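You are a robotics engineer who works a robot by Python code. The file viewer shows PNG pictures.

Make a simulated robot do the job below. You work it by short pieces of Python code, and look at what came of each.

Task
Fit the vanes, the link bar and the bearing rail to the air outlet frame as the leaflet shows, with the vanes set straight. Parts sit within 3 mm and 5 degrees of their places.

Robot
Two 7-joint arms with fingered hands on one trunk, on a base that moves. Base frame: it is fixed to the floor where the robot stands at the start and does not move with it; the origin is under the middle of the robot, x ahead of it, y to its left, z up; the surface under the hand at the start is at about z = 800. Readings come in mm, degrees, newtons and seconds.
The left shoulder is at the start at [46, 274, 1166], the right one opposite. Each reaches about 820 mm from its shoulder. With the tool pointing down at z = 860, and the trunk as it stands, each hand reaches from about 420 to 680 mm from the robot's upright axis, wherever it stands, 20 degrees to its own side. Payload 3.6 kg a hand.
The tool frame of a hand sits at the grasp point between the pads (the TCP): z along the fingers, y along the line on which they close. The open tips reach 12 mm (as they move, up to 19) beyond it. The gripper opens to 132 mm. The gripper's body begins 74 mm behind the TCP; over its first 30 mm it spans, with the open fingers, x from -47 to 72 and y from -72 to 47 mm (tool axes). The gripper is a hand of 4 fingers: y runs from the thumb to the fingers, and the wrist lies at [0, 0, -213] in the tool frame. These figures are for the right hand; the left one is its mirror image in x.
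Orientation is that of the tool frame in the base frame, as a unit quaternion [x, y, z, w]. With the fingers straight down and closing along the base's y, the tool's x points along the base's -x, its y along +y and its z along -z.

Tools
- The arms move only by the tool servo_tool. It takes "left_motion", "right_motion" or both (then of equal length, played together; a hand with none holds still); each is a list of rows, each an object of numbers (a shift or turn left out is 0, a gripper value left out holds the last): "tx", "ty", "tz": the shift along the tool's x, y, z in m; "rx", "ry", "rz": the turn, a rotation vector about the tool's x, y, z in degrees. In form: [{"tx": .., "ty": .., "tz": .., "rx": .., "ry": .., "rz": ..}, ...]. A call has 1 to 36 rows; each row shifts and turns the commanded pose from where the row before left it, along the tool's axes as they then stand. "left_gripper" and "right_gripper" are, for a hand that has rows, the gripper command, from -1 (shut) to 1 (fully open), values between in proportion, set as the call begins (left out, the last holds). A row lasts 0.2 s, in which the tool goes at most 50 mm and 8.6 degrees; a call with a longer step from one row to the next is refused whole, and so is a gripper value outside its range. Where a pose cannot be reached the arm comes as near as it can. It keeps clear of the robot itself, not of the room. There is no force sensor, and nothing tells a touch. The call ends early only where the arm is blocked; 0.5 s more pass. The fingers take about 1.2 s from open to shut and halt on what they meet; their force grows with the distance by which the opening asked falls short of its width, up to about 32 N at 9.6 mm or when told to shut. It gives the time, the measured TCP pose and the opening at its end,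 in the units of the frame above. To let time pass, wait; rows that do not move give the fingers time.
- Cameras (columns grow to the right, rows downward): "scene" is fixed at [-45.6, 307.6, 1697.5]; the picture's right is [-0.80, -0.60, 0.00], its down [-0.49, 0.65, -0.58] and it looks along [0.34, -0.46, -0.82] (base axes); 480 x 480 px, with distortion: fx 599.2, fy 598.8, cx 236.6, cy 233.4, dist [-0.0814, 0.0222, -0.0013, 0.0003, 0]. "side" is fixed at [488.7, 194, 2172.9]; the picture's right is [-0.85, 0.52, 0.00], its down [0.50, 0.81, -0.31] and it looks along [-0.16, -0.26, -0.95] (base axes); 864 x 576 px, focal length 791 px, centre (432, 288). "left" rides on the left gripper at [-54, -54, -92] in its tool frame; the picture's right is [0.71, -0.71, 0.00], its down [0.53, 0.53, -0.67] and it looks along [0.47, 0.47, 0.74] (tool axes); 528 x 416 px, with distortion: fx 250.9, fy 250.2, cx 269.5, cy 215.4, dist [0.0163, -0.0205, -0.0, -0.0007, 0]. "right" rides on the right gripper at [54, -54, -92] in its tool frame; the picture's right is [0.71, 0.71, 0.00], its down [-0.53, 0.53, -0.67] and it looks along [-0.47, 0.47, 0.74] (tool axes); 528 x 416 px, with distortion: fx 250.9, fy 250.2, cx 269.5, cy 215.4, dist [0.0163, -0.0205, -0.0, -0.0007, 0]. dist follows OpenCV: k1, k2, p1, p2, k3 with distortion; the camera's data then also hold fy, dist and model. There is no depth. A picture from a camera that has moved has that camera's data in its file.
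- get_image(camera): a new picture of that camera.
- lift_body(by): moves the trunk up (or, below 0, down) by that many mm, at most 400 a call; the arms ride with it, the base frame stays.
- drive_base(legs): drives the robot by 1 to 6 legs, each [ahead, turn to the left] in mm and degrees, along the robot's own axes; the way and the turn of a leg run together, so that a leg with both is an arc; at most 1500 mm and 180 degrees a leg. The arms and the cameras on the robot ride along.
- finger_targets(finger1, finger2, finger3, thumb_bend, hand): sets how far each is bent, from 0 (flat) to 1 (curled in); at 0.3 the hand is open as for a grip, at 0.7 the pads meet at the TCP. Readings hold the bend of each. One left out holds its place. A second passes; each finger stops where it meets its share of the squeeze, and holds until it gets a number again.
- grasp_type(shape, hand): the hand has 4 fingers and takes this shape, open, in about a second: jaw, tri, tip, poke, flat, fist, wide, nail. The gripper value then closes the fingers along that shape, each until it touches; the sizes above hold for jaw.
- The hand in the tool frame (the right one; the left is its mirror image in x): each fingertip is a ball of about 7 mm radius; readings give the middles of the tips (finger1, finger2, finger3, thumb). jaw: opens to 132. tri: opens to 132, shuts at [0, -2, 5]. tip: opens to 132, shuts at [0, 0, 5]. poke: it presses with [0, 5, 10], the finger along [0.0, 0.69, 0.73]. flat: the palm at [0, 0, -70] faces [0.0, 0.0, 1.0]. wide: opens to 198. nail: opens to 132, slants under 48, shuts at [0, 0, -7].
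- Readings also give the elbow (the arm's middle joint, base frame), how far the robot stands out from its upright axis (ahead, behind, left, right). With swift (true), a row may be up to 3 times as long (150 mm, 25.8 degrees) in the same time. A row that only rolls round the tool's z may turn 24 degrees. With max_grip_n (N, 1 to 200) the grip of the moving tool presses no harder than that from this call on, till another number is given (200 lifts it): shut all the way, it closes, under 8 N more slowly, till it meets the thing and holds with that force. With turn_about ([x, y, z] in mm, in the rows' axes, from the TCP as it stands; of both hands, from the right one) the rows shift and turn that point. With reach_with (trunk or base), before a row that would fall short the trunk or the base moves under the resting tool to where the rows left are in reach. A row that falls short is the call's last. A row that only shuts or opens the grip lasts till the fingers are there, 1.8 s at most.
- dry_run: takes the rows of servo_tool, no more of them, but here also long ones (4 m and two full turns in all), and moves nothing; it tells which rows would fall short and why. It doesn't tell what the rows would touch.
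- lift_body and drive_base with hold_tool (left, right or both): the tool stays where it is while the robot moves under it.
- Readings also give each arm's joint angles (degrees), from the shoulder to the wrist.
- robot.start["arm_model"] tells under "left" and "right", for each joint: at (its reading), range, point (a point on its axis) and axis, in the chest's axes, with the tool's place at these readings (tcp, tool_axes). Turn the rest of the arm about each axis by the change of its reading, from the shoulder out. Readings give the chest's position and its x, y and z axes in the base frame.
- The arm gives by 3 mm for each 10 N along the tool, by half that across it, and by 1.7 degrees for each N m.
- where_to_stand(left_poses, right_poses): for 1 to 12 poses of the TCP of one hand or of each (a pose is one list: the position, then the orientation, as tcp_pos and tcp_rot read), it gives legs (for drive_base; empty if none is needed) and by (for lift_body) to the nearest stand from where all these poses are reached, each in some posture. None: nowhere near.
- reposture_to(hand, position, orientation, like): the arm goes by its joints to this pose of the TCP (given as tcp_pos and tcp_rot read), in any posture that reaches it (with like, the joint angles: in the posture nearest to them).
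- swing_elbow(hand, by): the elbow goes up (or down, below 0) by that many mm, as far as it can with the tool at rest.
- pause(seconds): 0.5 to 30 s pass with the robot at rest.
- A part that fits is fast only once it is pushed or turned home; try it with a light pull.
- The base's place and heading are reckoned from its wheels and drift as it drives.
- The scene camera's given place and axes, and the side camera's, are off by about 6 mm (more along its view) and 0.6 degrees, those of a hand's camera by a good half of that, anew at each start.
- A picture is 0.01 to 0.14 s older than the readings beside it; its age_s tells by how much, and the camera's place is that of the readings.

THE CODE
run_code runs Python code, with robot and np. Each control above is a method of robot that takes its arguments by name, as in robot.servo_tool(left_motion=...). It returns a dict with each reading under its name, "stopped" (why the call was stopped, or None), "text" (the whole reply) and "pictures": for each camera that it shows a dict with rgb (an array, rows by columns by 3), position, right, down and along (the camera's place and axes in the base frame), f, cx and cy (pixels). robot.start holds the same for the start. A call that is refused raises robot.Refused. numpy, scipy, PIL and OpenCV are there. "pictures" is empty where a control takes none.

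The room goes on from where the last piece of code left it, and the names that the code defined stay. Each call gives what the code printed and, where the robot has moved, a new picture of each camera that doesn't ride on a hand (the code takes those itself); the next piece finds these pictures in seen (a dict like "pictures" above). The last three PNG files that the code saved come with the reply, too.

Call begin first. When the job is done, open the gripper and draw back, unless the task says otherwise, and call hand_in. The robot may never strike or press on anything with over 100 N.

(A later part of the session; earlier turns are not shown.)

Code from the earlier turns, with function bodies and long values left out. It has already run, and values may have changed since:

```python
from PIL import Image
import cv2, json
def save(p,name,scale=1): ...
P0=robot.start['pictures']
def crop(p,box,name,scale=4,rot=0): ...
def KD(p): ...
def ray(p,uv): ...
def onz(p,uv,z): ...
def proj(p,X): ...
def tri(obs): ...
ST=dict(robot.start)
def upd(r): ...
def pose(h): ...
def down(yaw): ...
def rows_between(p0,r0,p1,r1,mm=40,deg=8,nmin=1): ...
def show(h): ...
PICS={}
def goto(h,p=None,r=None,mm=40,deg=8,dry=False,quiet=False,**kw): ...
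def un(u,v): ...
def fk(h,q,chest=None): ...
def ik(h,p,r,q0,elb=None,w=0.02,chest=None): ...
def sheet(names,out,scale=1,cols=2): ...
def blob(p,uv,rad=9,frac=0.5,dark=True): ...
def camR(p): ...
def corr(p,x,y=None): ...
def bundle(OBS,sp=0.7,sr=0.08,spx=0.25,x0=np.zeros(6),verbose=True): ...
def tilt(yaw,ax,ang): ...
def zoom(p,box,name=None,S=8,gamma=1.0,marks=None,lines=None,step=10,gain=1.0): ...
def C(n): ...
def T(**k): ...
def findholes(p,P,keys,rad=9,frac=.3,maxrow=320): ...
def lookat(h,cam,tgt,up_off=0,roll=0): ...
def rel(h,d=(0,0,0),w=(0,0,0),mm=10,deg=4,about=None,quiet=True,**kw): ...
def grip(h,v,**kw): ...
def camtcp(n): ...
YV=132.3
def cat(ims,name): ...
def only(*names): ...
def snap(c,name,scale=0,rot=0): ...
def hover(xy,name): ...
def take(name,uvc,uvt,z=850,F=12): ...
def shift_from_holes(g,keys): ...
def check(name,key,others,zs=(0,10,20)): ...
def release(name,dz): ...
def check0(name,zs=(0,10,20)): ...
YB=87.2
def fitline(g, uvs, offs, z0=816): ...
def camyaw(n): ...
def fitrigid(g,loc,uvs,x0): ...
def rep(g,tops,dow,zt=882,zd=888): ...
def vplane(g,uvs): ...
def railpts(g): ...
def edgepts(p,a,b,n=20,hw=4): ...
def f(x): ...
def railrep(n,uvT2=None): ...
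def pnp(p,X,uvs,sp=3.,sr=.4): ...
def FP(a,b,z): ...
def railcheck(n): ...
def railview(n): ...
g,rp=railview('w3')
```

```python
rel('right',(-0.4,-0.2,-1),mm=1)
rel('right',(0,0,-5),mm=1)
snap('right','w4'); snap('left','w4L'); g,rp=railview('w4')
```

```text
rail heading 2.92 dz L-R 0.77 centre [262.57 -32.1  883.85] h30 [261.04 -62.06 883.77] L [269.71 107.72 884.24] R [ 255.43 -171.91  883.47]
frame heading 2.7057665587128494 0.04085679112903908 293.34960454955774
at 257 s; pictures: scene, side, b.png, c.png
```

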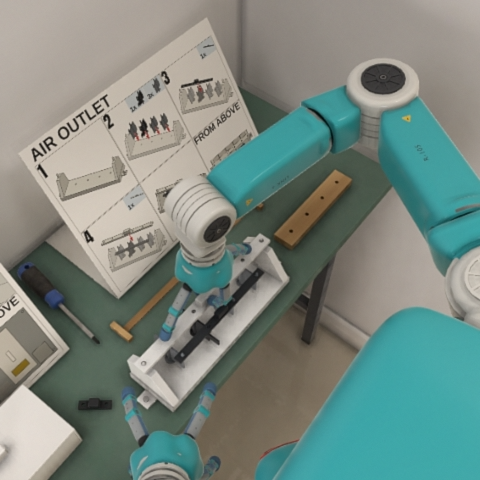

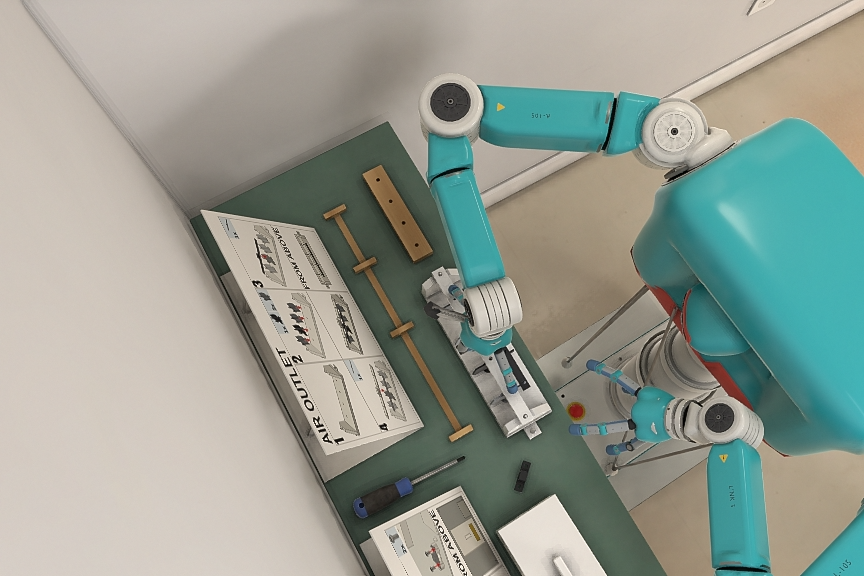

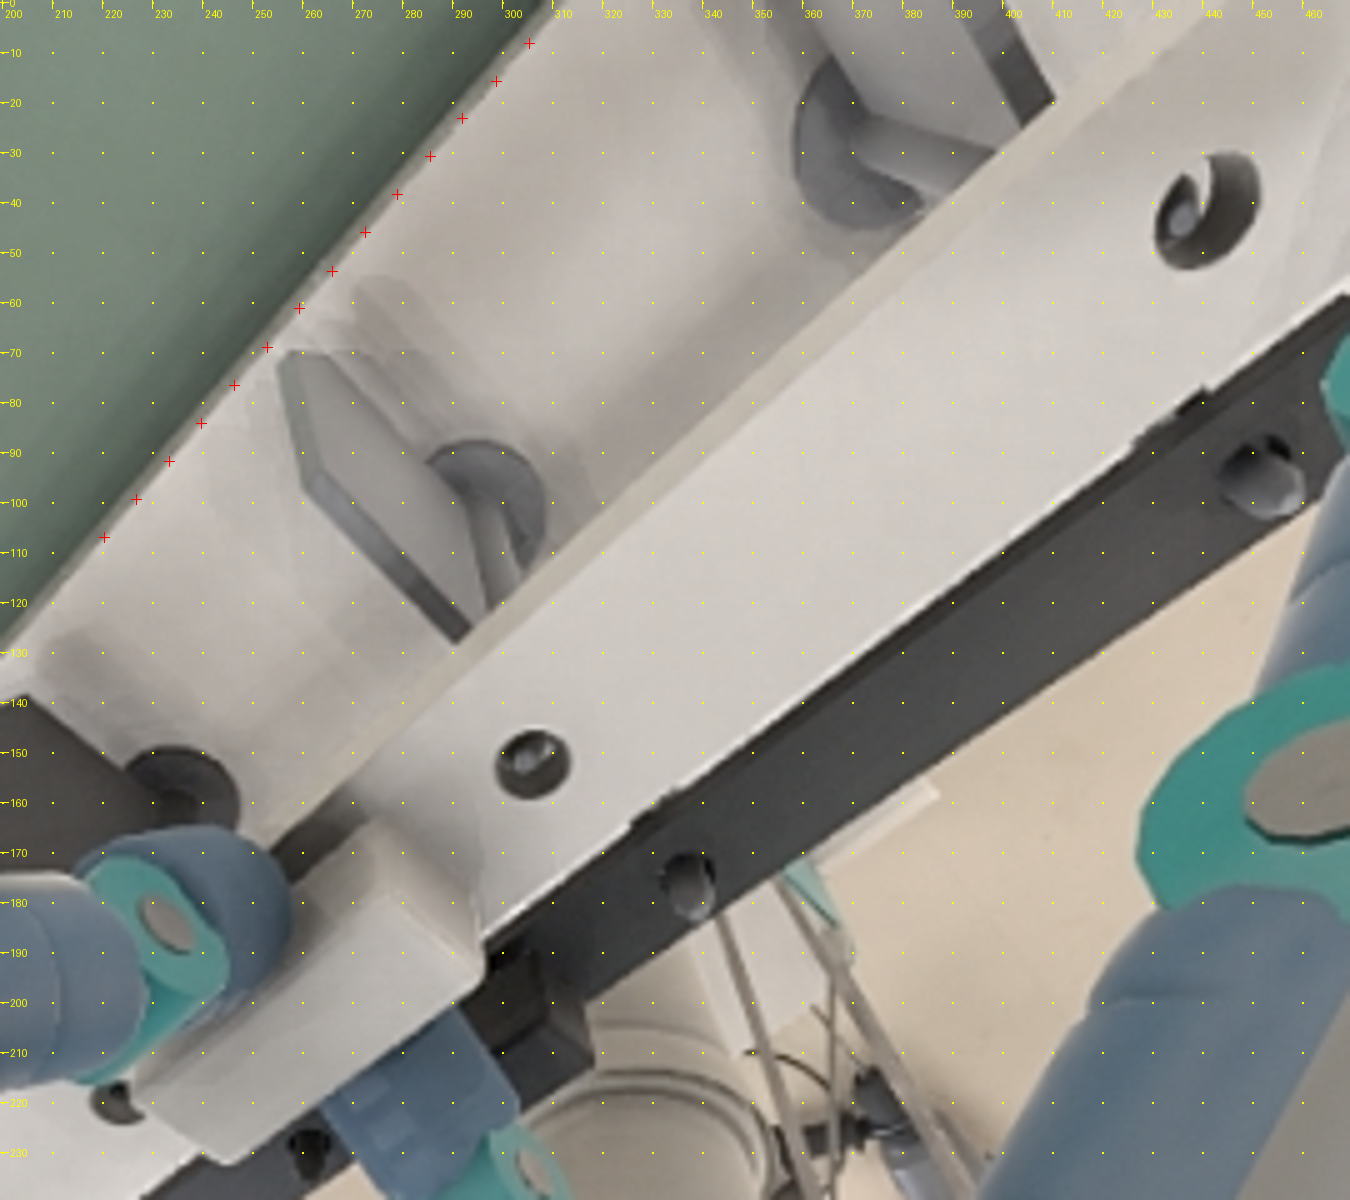

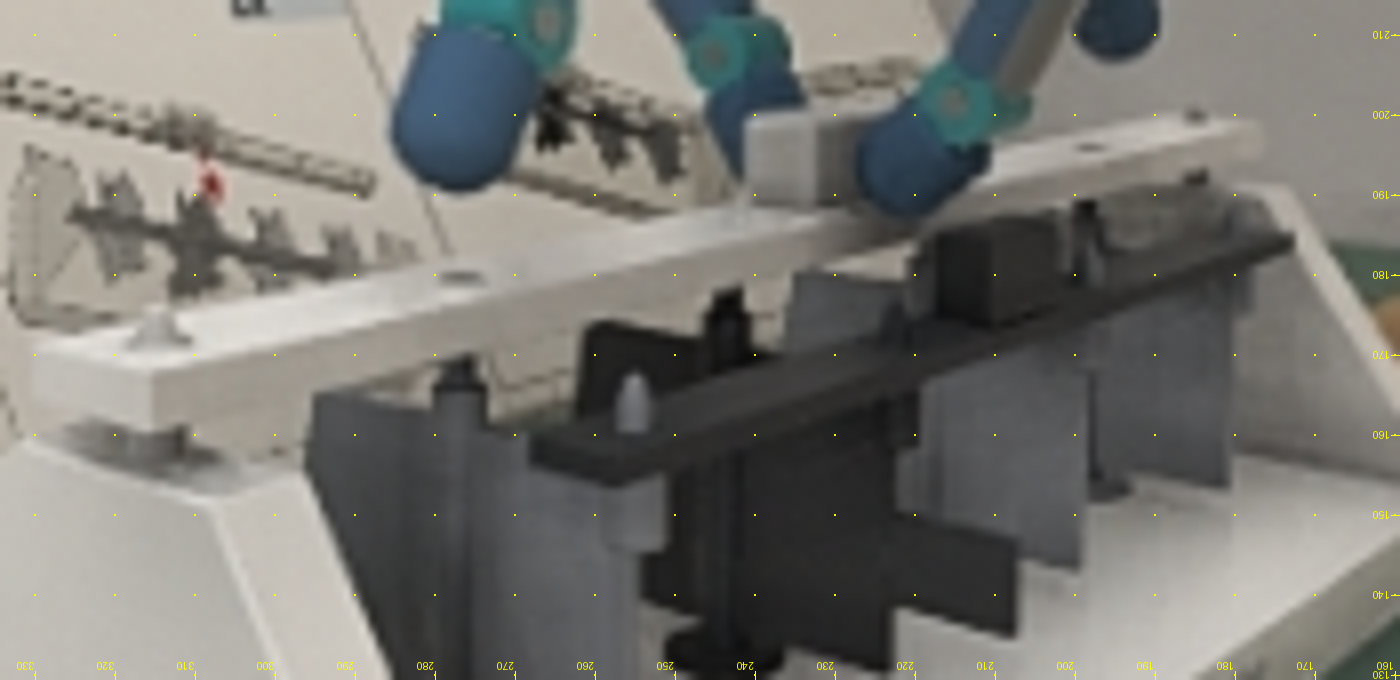

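```python
rel('right',(0,0,-6.8),mm=1)
snap('right','w5'); snap('left','w5L'); g,rp=railview('w5')
```

```text
rail heading 2.86 dz L-R 0.8 centre [262.48 -31.14 879.57] h30 [260.98 -61.1  879.49] L [269.48 108.69 879.98] R [ 255.49 -170.96  879.17]
frame heading 2.7610626424532785 0.028477101944611984 292.75668612349006
at 259 s; pictures: scene, side, b.png, c.png
```

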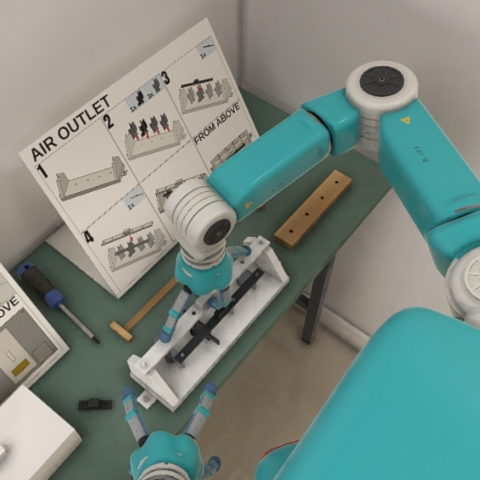

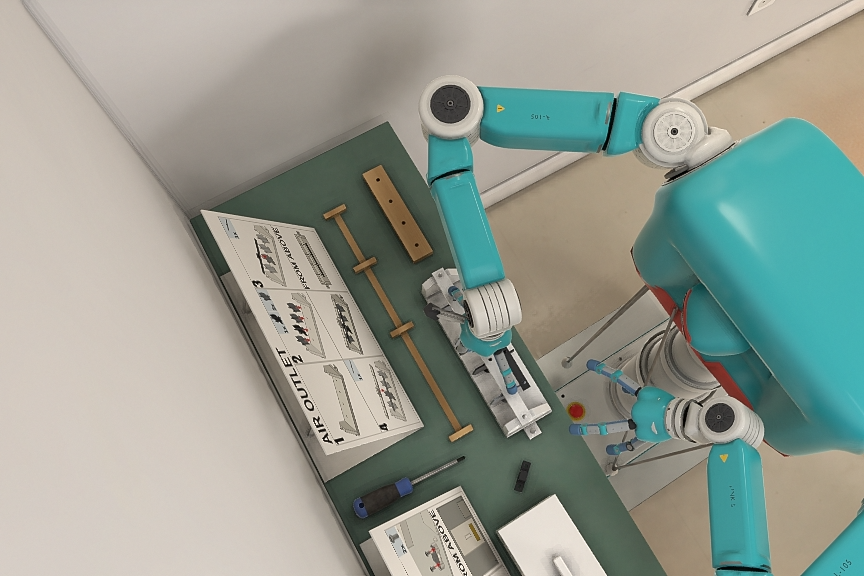

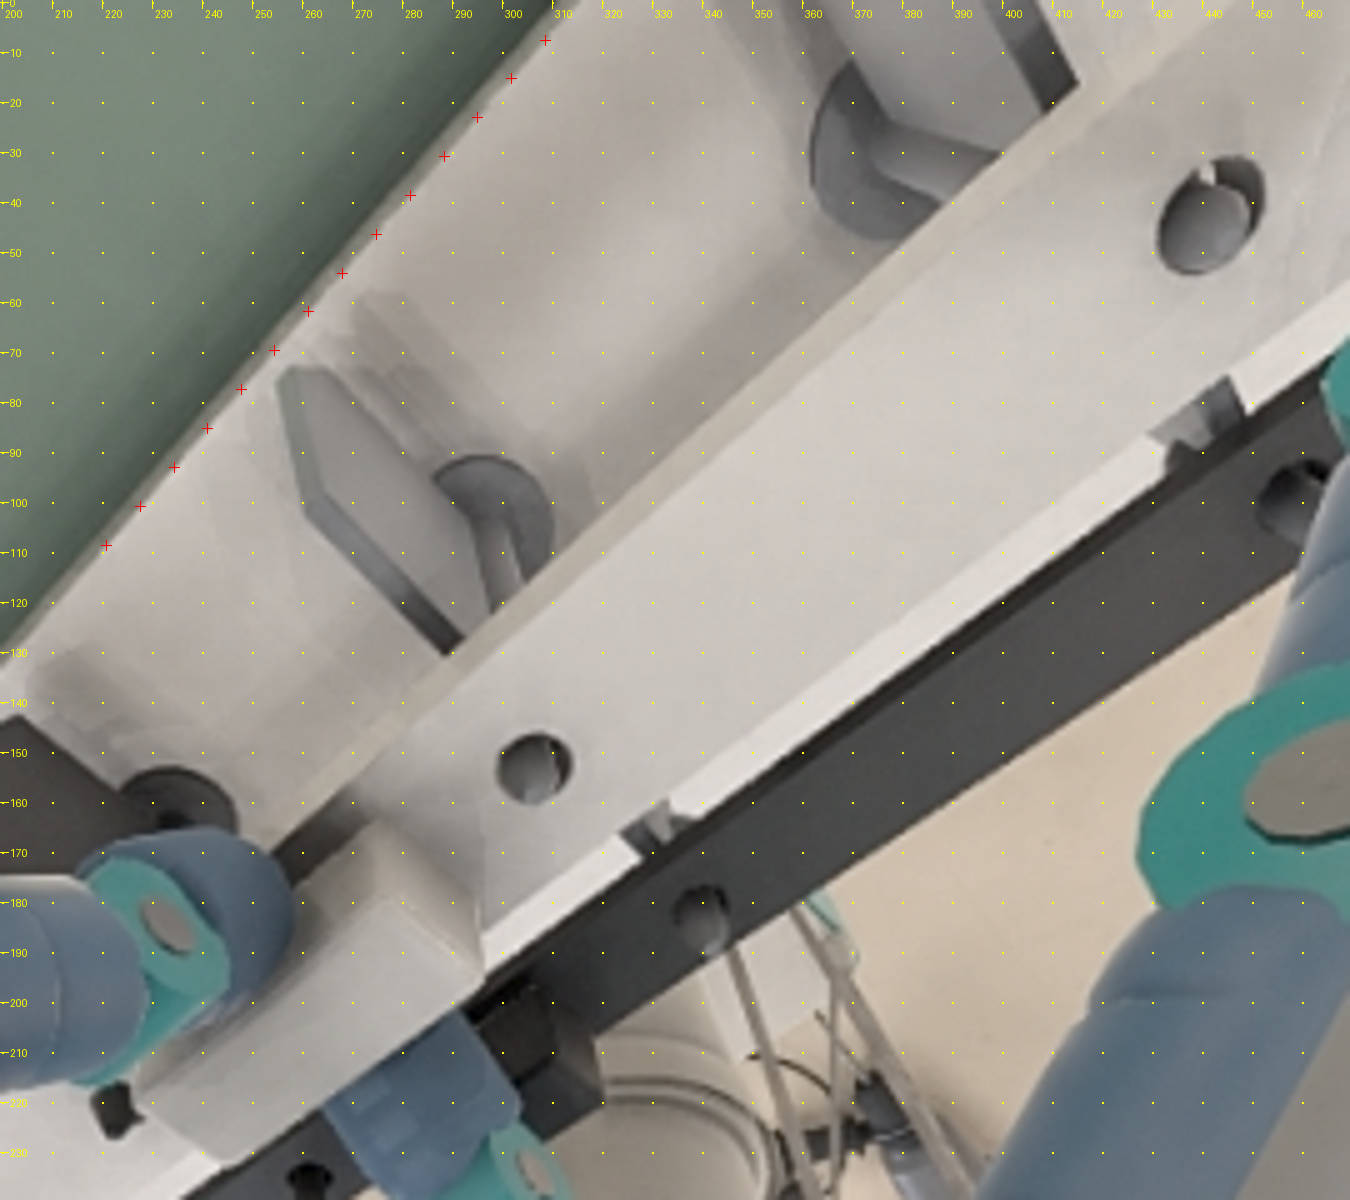

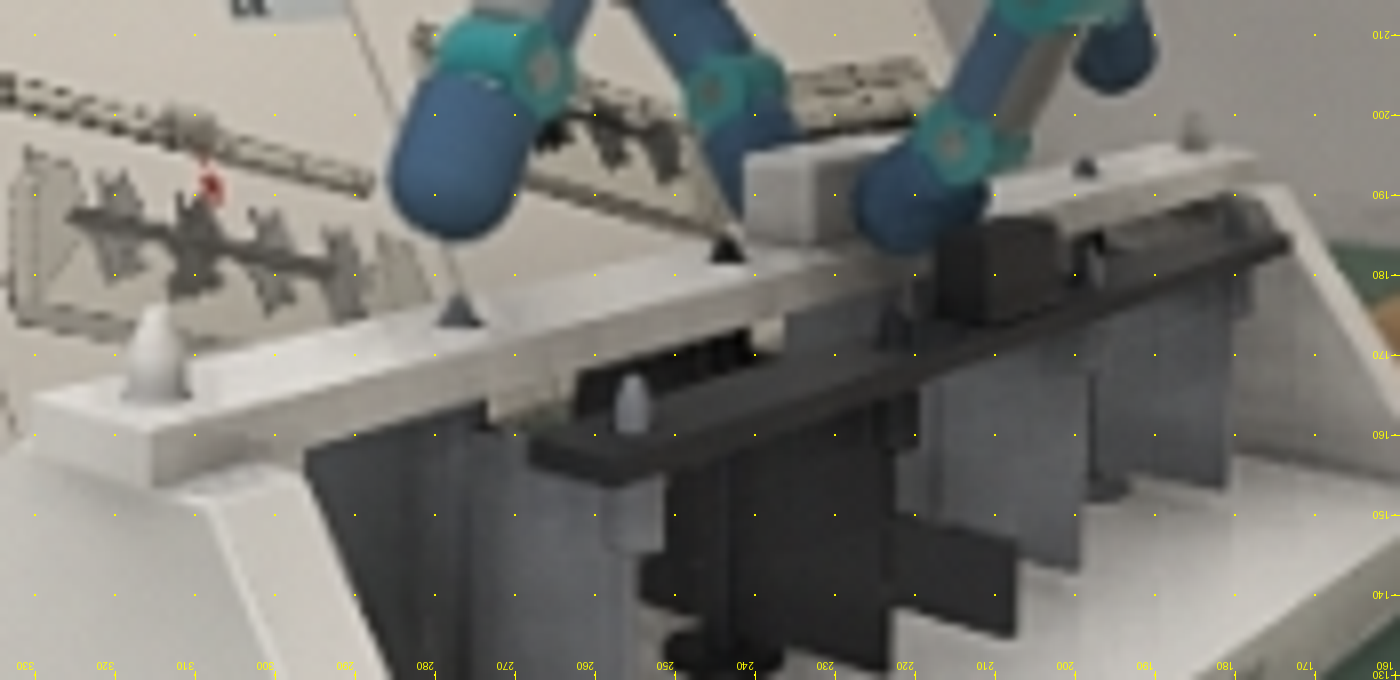

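```python
rel('right',(0,0,-2.5),mm=0.8)
snap('right','w6'); snap('left','w6L'); g,rp=railview('w6')
cat([zoom(PICS[n],(295,145,335,182),None,16,1.6).rotate(180) for n in ['w5L','w6L']],'a.png')
```

```text
rail heading 2.86 dz L-R 0.74 centre [262.14 -30.67 879.33] h30 [260.64 -60.63 879.25] L [269.12 109.16 879.7 ] R [ 255.15 -170.49  878.96]
frame heading 2.7162374082495417 0.0590460118512804 292.889359245073
at 260 s; pictures: scene, side, b.png, c.png, a.png
```

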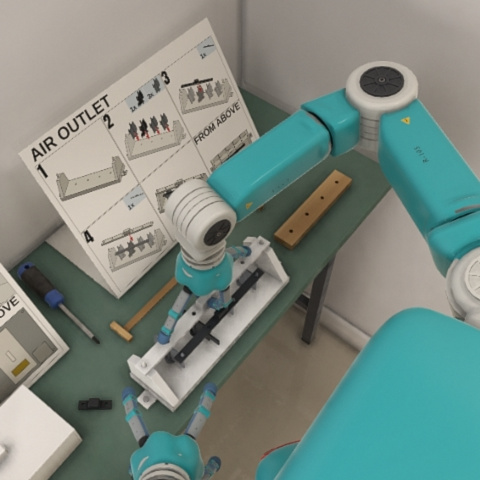

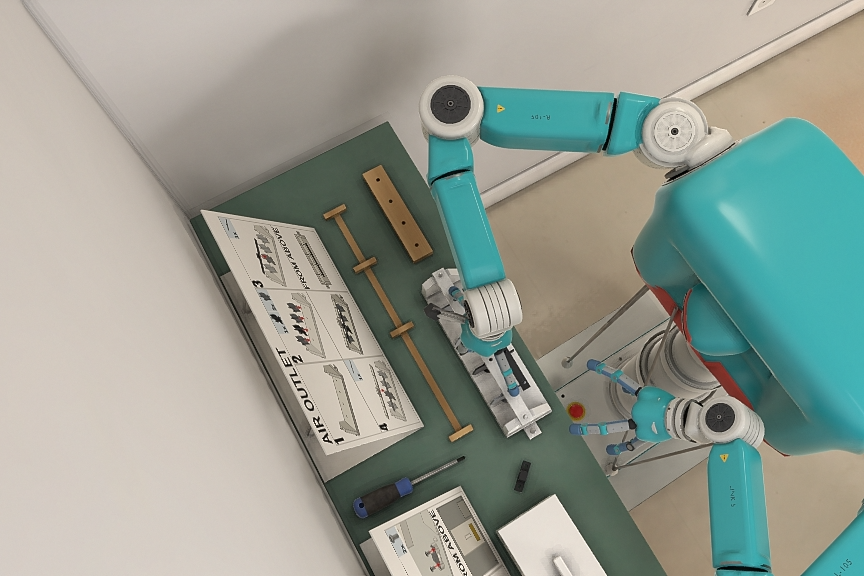

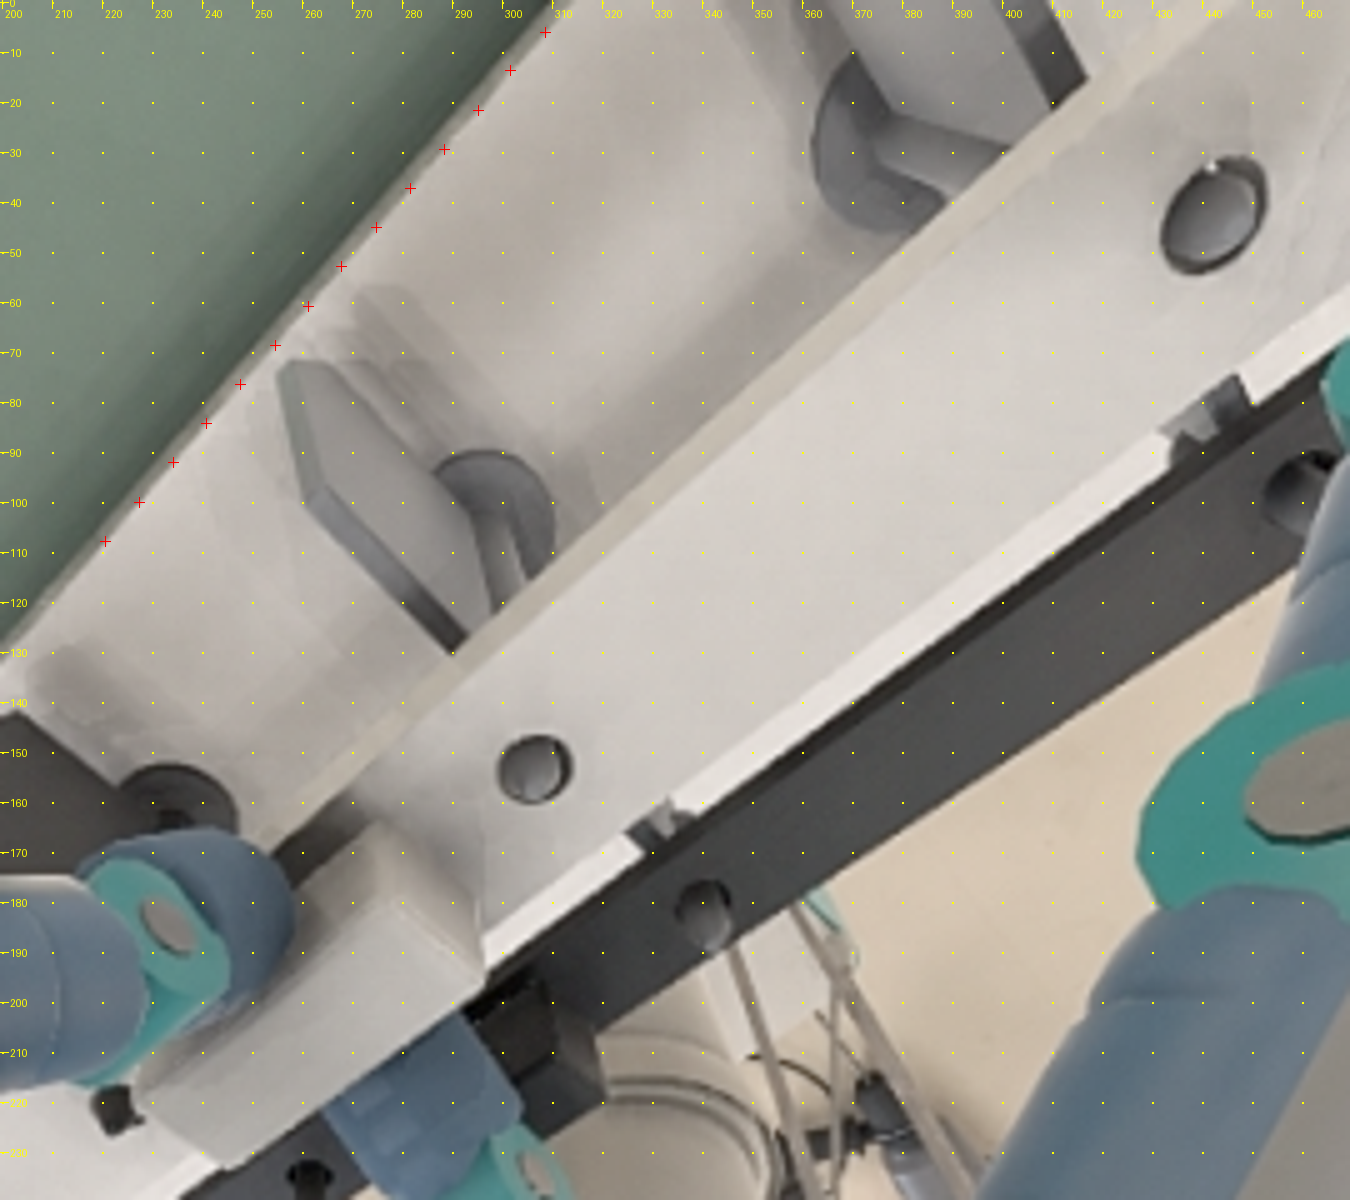

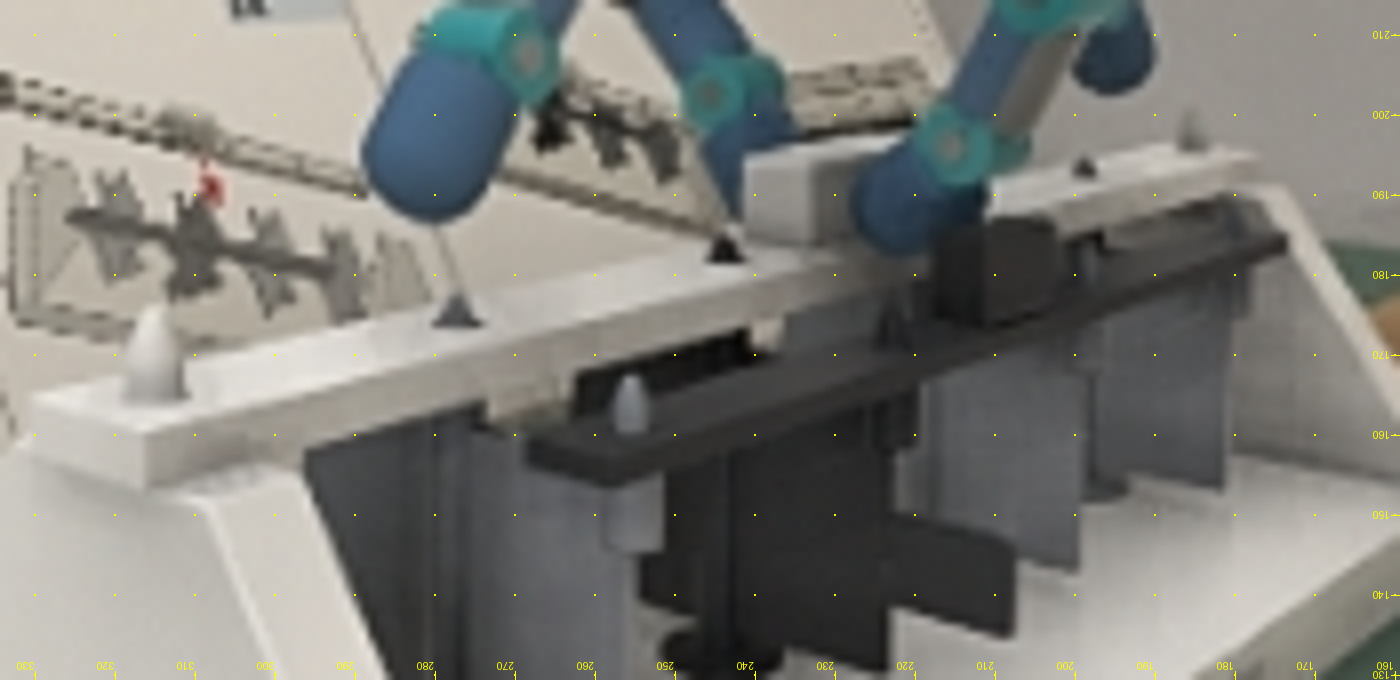

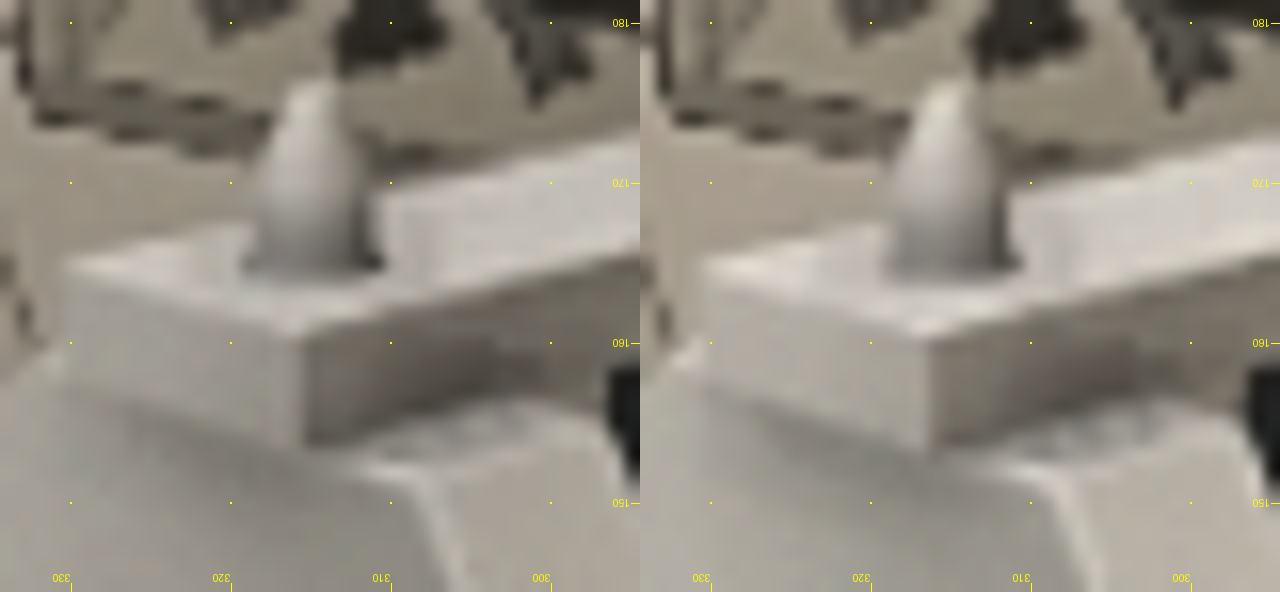

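```python
rel('right',(0,-0.3,3.0),mm=1)
o=upd(robot.finger_targets(finger2=0.65,thumb_bend=0.6,hand='right')); print(ST['right_fingertips'],ST['right_bend'])
snap('right','x1',2); snap('left','x1L')
rel('right',(0,0,8),mm=2)
snap('left','x2L')
rel('right',(0,0,50),mm=8)
snap('left','x3L')
cat([zoom(PICS[n],(160,130,335,215),None,4,1.0).rotate(180) for n in ['x1L','x2L']],'a.png')
zoom(PICS['x3L'],(150,90,345,215),None,7,1.0).rotate(180).save('c.png')
```

```text
[[97.1, -0.5, -10.9], [0.0, 13.9, 4.5], [-98.0, -0.1, -10.4], [0.4, -23.6, 5.2]] [0.05, 0.65, 0.01, 0.6]
at 265 s; pictures: scene, side, x1.png, a.png, c.png
```

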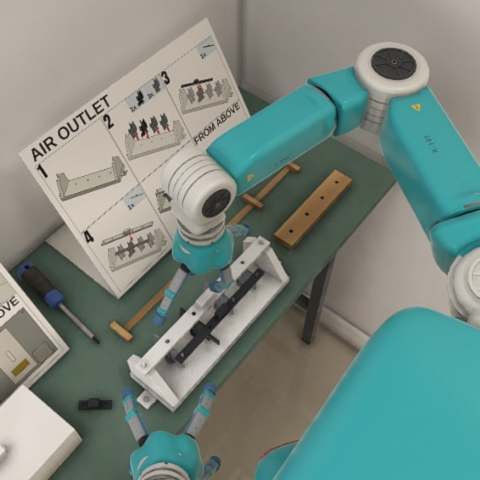

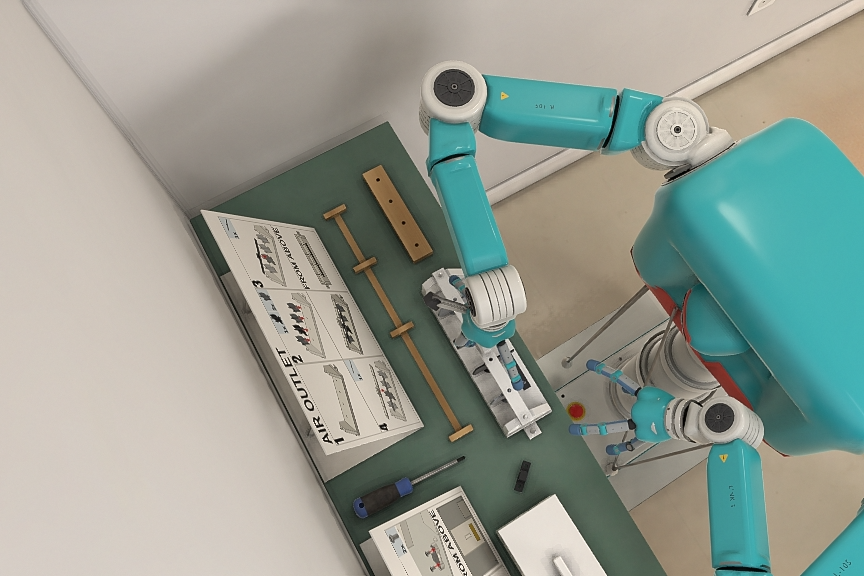

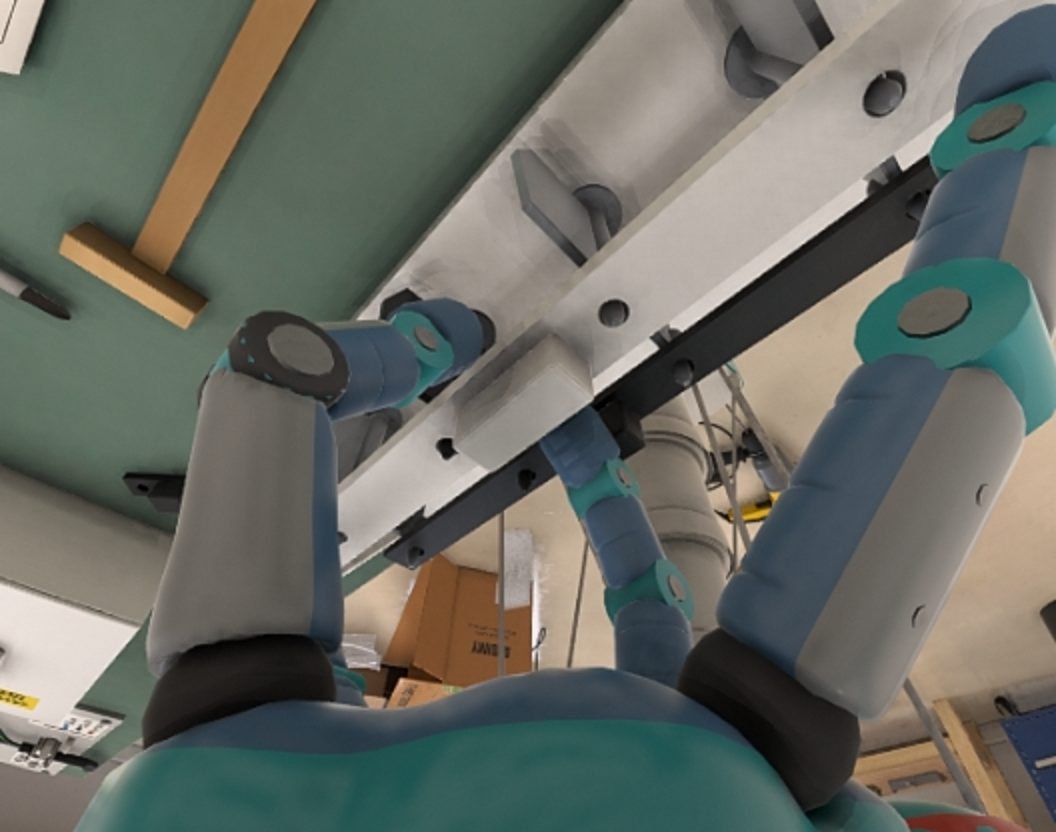

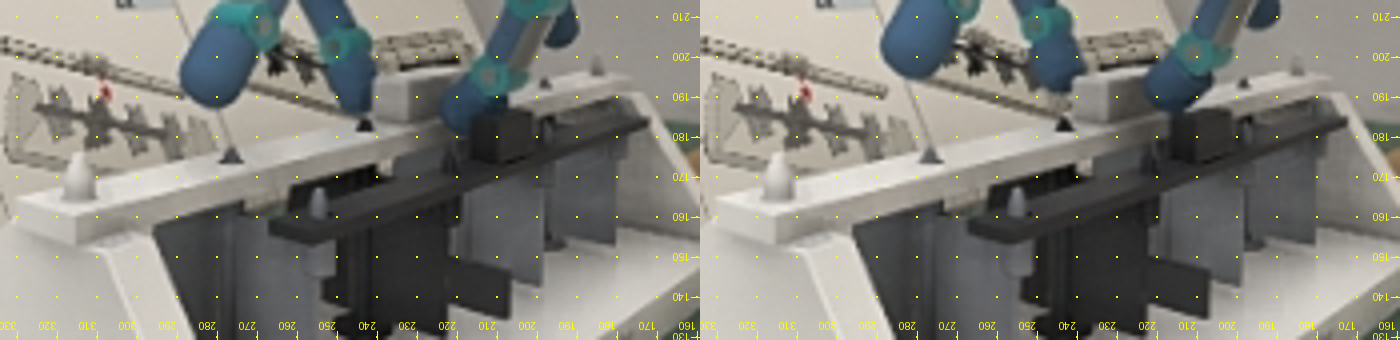

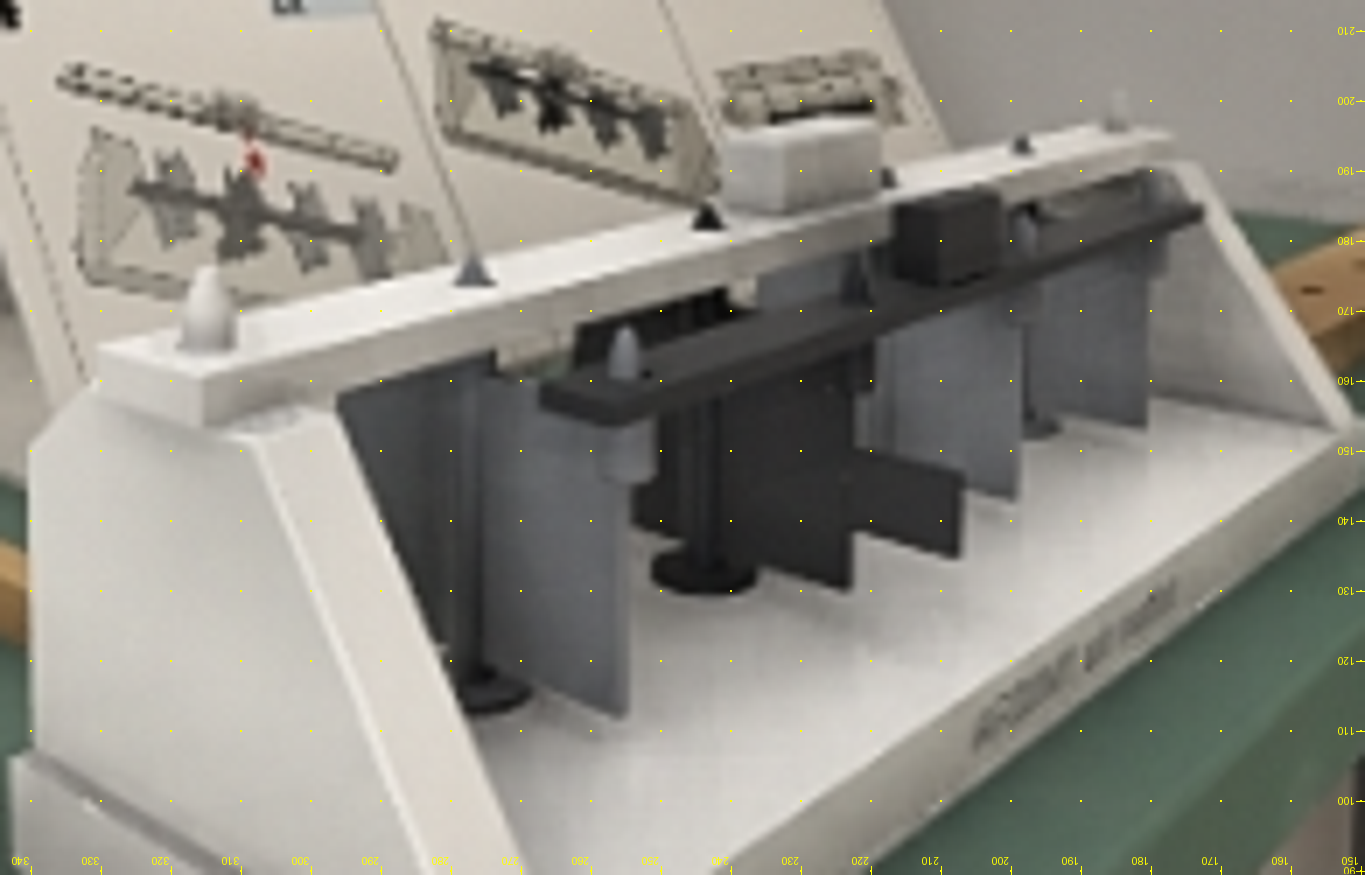

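```python
p0,r0=pose('left')
goto('left',p0+[15,40,70],r0,mm=20)
goto('left',[215,330,1100],r0,mm=30)
goto('right',[250,-30,975],down(YB),quiet=True)
o=upd(robot.grasp_type(shape='jaw',hand='right')); grip('right',-0.45)
goto('right',[205,-30,965],down(YV))
snap('right','y1',2); g=C('y1')
zoom(g,(20,10,270,140),'a.png',5,0.8); zoom(g,(265,10,515,140),'b.png',5,0.8)
```

```text
!! SHORT 60.3 0.2 ["left hand out of reach, approached as far as the arm can: row 2 (row 2: the arm would meet the robot's body; short by 11.0 mm and 0.0 degrees)", "left joints allow a turn about the tool's z of: [140.0, -10.0]"]
left pos [166.1 175.6 942.1] ypr [-175.5   29.7   35. ] w 131.9 elbow [-4.3, 417.7, 847.4] q [17.3, -2.6, -41.2, 143.8, 9.6, -110.8, -38.9] out [467.0, 255.0, 344.0, 542.0]
!! SHORT 225.4 0.2 ["left hand out of reach, approached as far as the arm can: row 1 (row 1: the arm would meet the robot's body; short by 27.0 mm and 0.0 degrees)", "left joints allow a turn about the tool's z of: [140.0, 0.0]"]
left pos [167.  177.5 941.1] ypr [-175.5   29.8   34.9] w 131.9 elbow [-14.8, 410.4, 845.6] q [15.8, -4.4, -40.4, 143.8, 8.3, -111.3, -41.7] out [468.0, 255.0, 345.0, 541.0]
width 37.1 tips [[24.5, -0.4, 5.2], [0.2, 24.5, 5.8], [-23.8, 0.1, 5.9], [-0.1, -24.9, 5.3]] bend [0.6, 0.59, 0.6, 0.59]
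right pos [204.9 -29.8 964.7] ypr [132.   -0.2  -0.2] w 36.5 elbow [146.6, -314.5, 1181.9] q [79.7, 64.6, -66.7, 131.6, -84.7, 88.8, 42.0] out [444.0, 257.0, 344.0, 552.0]
at 274 s; pictures: scene, side, y1.png, a.png, b.png
```

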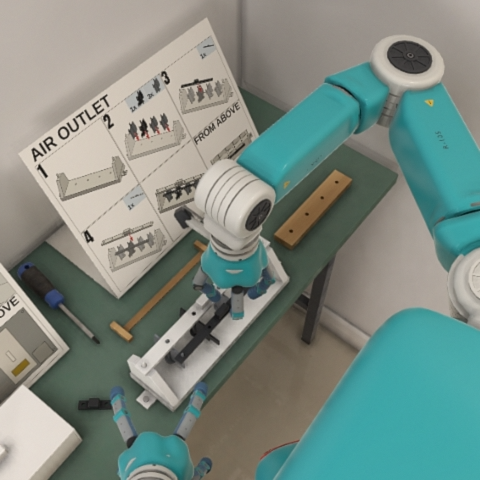

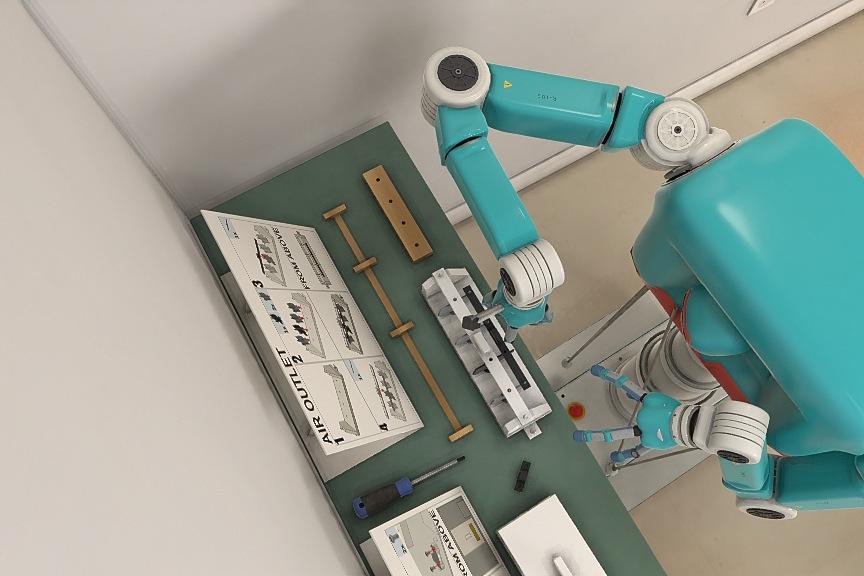

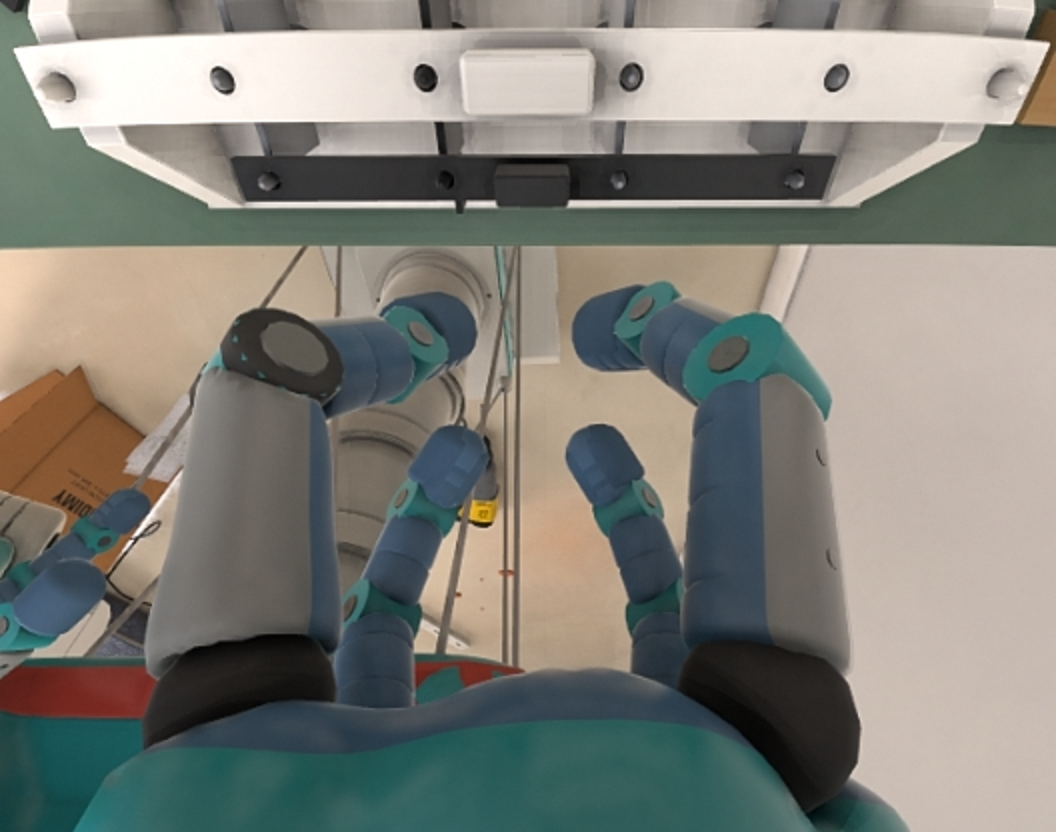

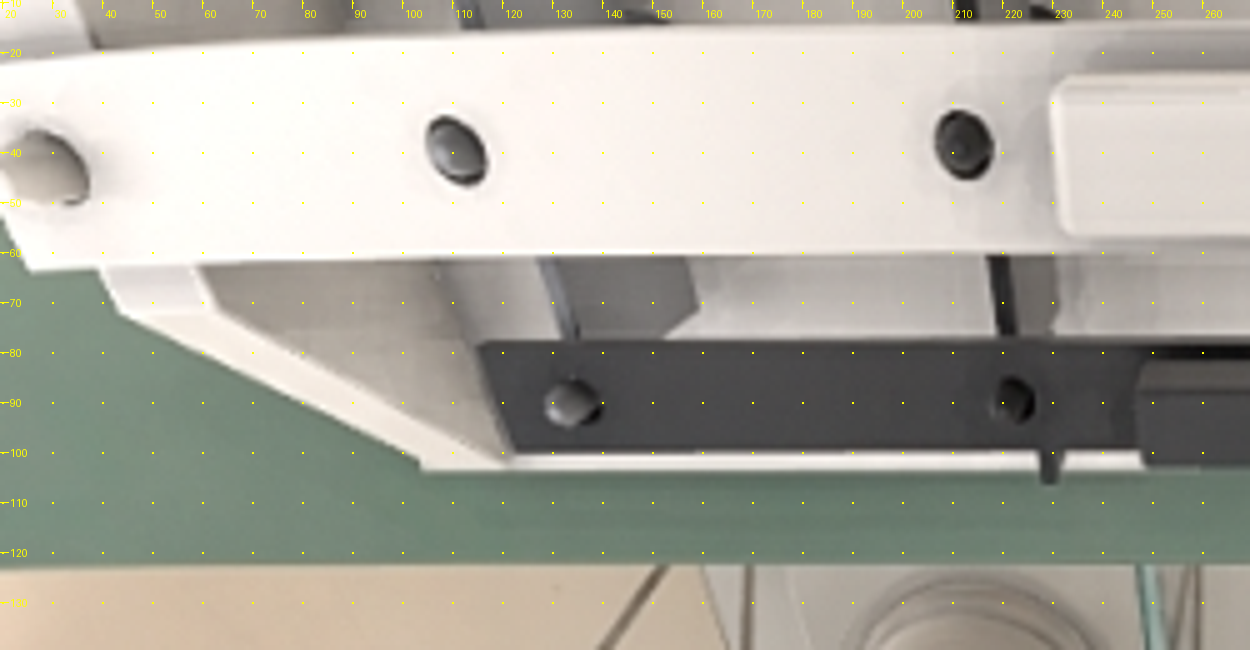

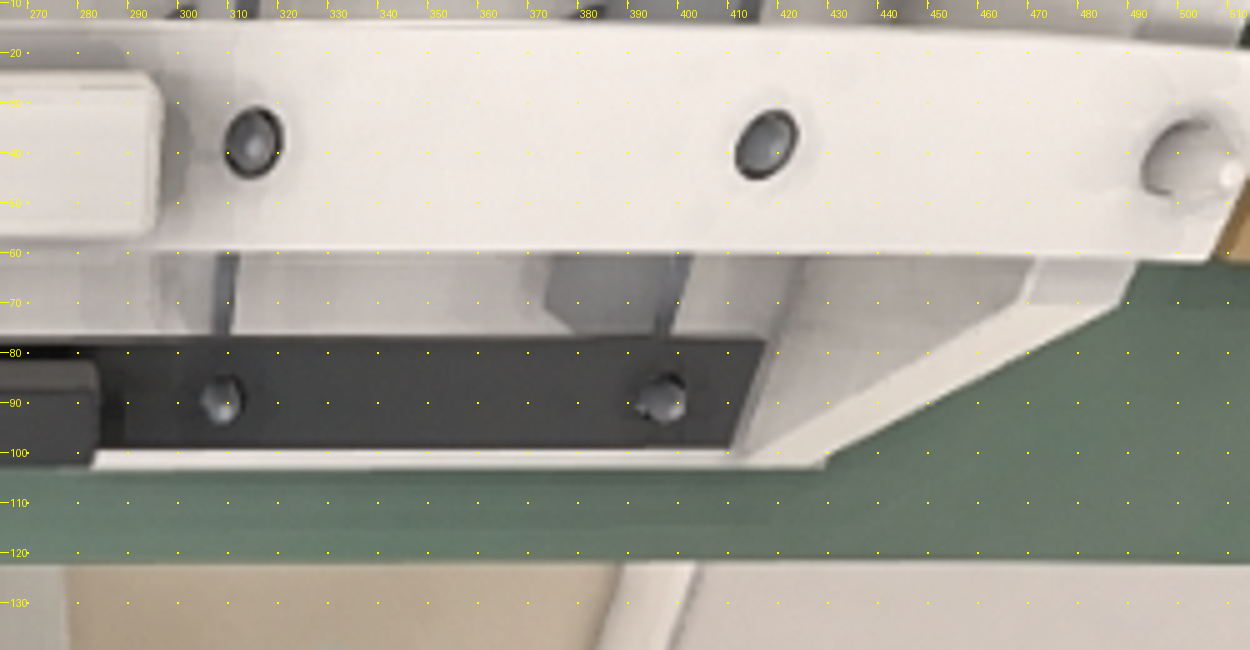

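```python
RH=[(110.7,39.5),(212.2,38.3),(315,38),(417.5,38.2)]; BH=[(135,89.8),(222,89.4),(309.3,89.1),(396.5,89)]
xR,e=fitrigid(g,[(0,o,0) for o in (90,30,-30,-90)],RH,[261,-30,878,2.8]); print('rail',xR,e)
xB,e=fitrigid(g,[(0,o,0) for o in (90,30,-30,-90)],BH,[231,-28,868,2.8]); print('bar',xB,e)
d=xB[:3]-xR[:3]; h=np.radians(xR[3]); ex=np.array([np.cos(h),-np.sin(h),0]); ey=np.array([np.sin(h),np.cos(h),0])
print('bar rel rail',d@ex,d@ey,d[2],'vane angle',np.degrees(np.arctan2(d@ey,-d@ex)))
sn=snap('side','z1'); sc_=snap('scene','z2')
def diff(a,b,name):
    A=cv2.GaussianBlur(a['rgb'].astype(np.float32),(0,0),1); B=cv2.GaussianBlur(b['rgb'].astype(np.float32),(0,0),1)
    B*=np.median(A/(B+1)); Image.fromarray(np.clip(np.abs(A-B)*4,0,255).astype(np.uint8)).save(name)
diff(PICS['s3'] if PICS['s3']['rgb'].shape[1]==864 else P0['side'],sn,'a.png'); diff(PICS['sc3'],sc_,'b.png')
```

```text
rail [261.61 -30.85 877.47   2.73] [-0.14  0.04  0.17  0.03  0.08 -0.08 -0.11  0.01]
bar [231.57 -29.98 869.26   2.75] [-0.01 -0.07  0.05  0.05 -0.07  0.09  0.03 -0.08]
bar rel rail -30.049477072766383 -0.5627246456969711 -8.203834377773205 vane angle -1.0728299542387798
at 274 s; pictures: a.png, b.png
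```

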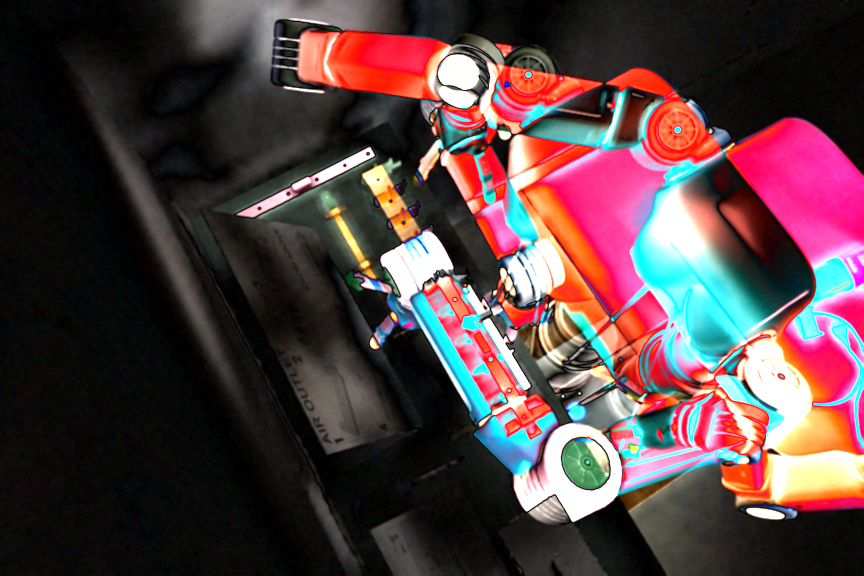

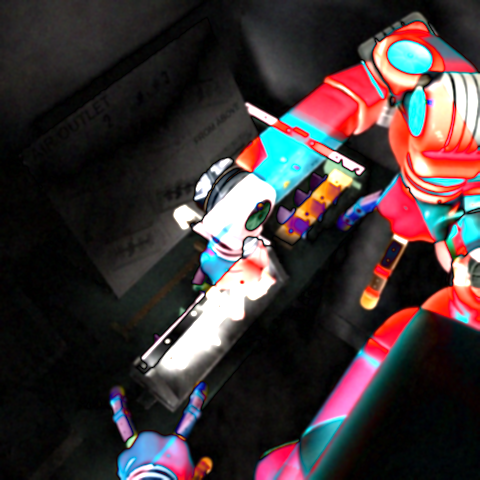

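```python
o=upd(robot.lift_body(by=150)); show('left'); show('right')
grip('right',1)
upd(robot.pause(seconds=2))
snap('right','fin',2); g=C('fin')
zoom(g,(150,20,380,130),'a.png',6,0.8)
sn=snap('side','z3'); crop(sn,(400,250,580,460),'b.png',5)
```

```text
left pos [ 168.4  176.9 1092. ] ypr [-175.5   29.6   35. ] w 131.9 elbow [61.4, 483.7, 1027.8] q [28.6, 11.2, -46.5, 143.4, 20.7, -104.7, -19.2] out [445.0, 257.0, 387.0, 552.0]
right pos [ 206.4  -29.7 1112.7] ypr [131.9  -0.3  -0.1] w 36.5 elbow [141.5, -309.1, 1292.8] q [69.2, 60.1, -56.4, 129.8, -87.6, 96.8, 41.4] out [445.0, 257.0, 387.0, 552.0]
width 130.4 tips [[72.8, -0.1, 5.0], [0.9, 72.8, 4.9], [-72.3, 0.1, 5.4], [0.5, -73.3, 4.9]] bend [0.3, 0.3, 0.3, 0.31]
at 280 s; pictures: scene, side, fin.png, a.png, b.png
```

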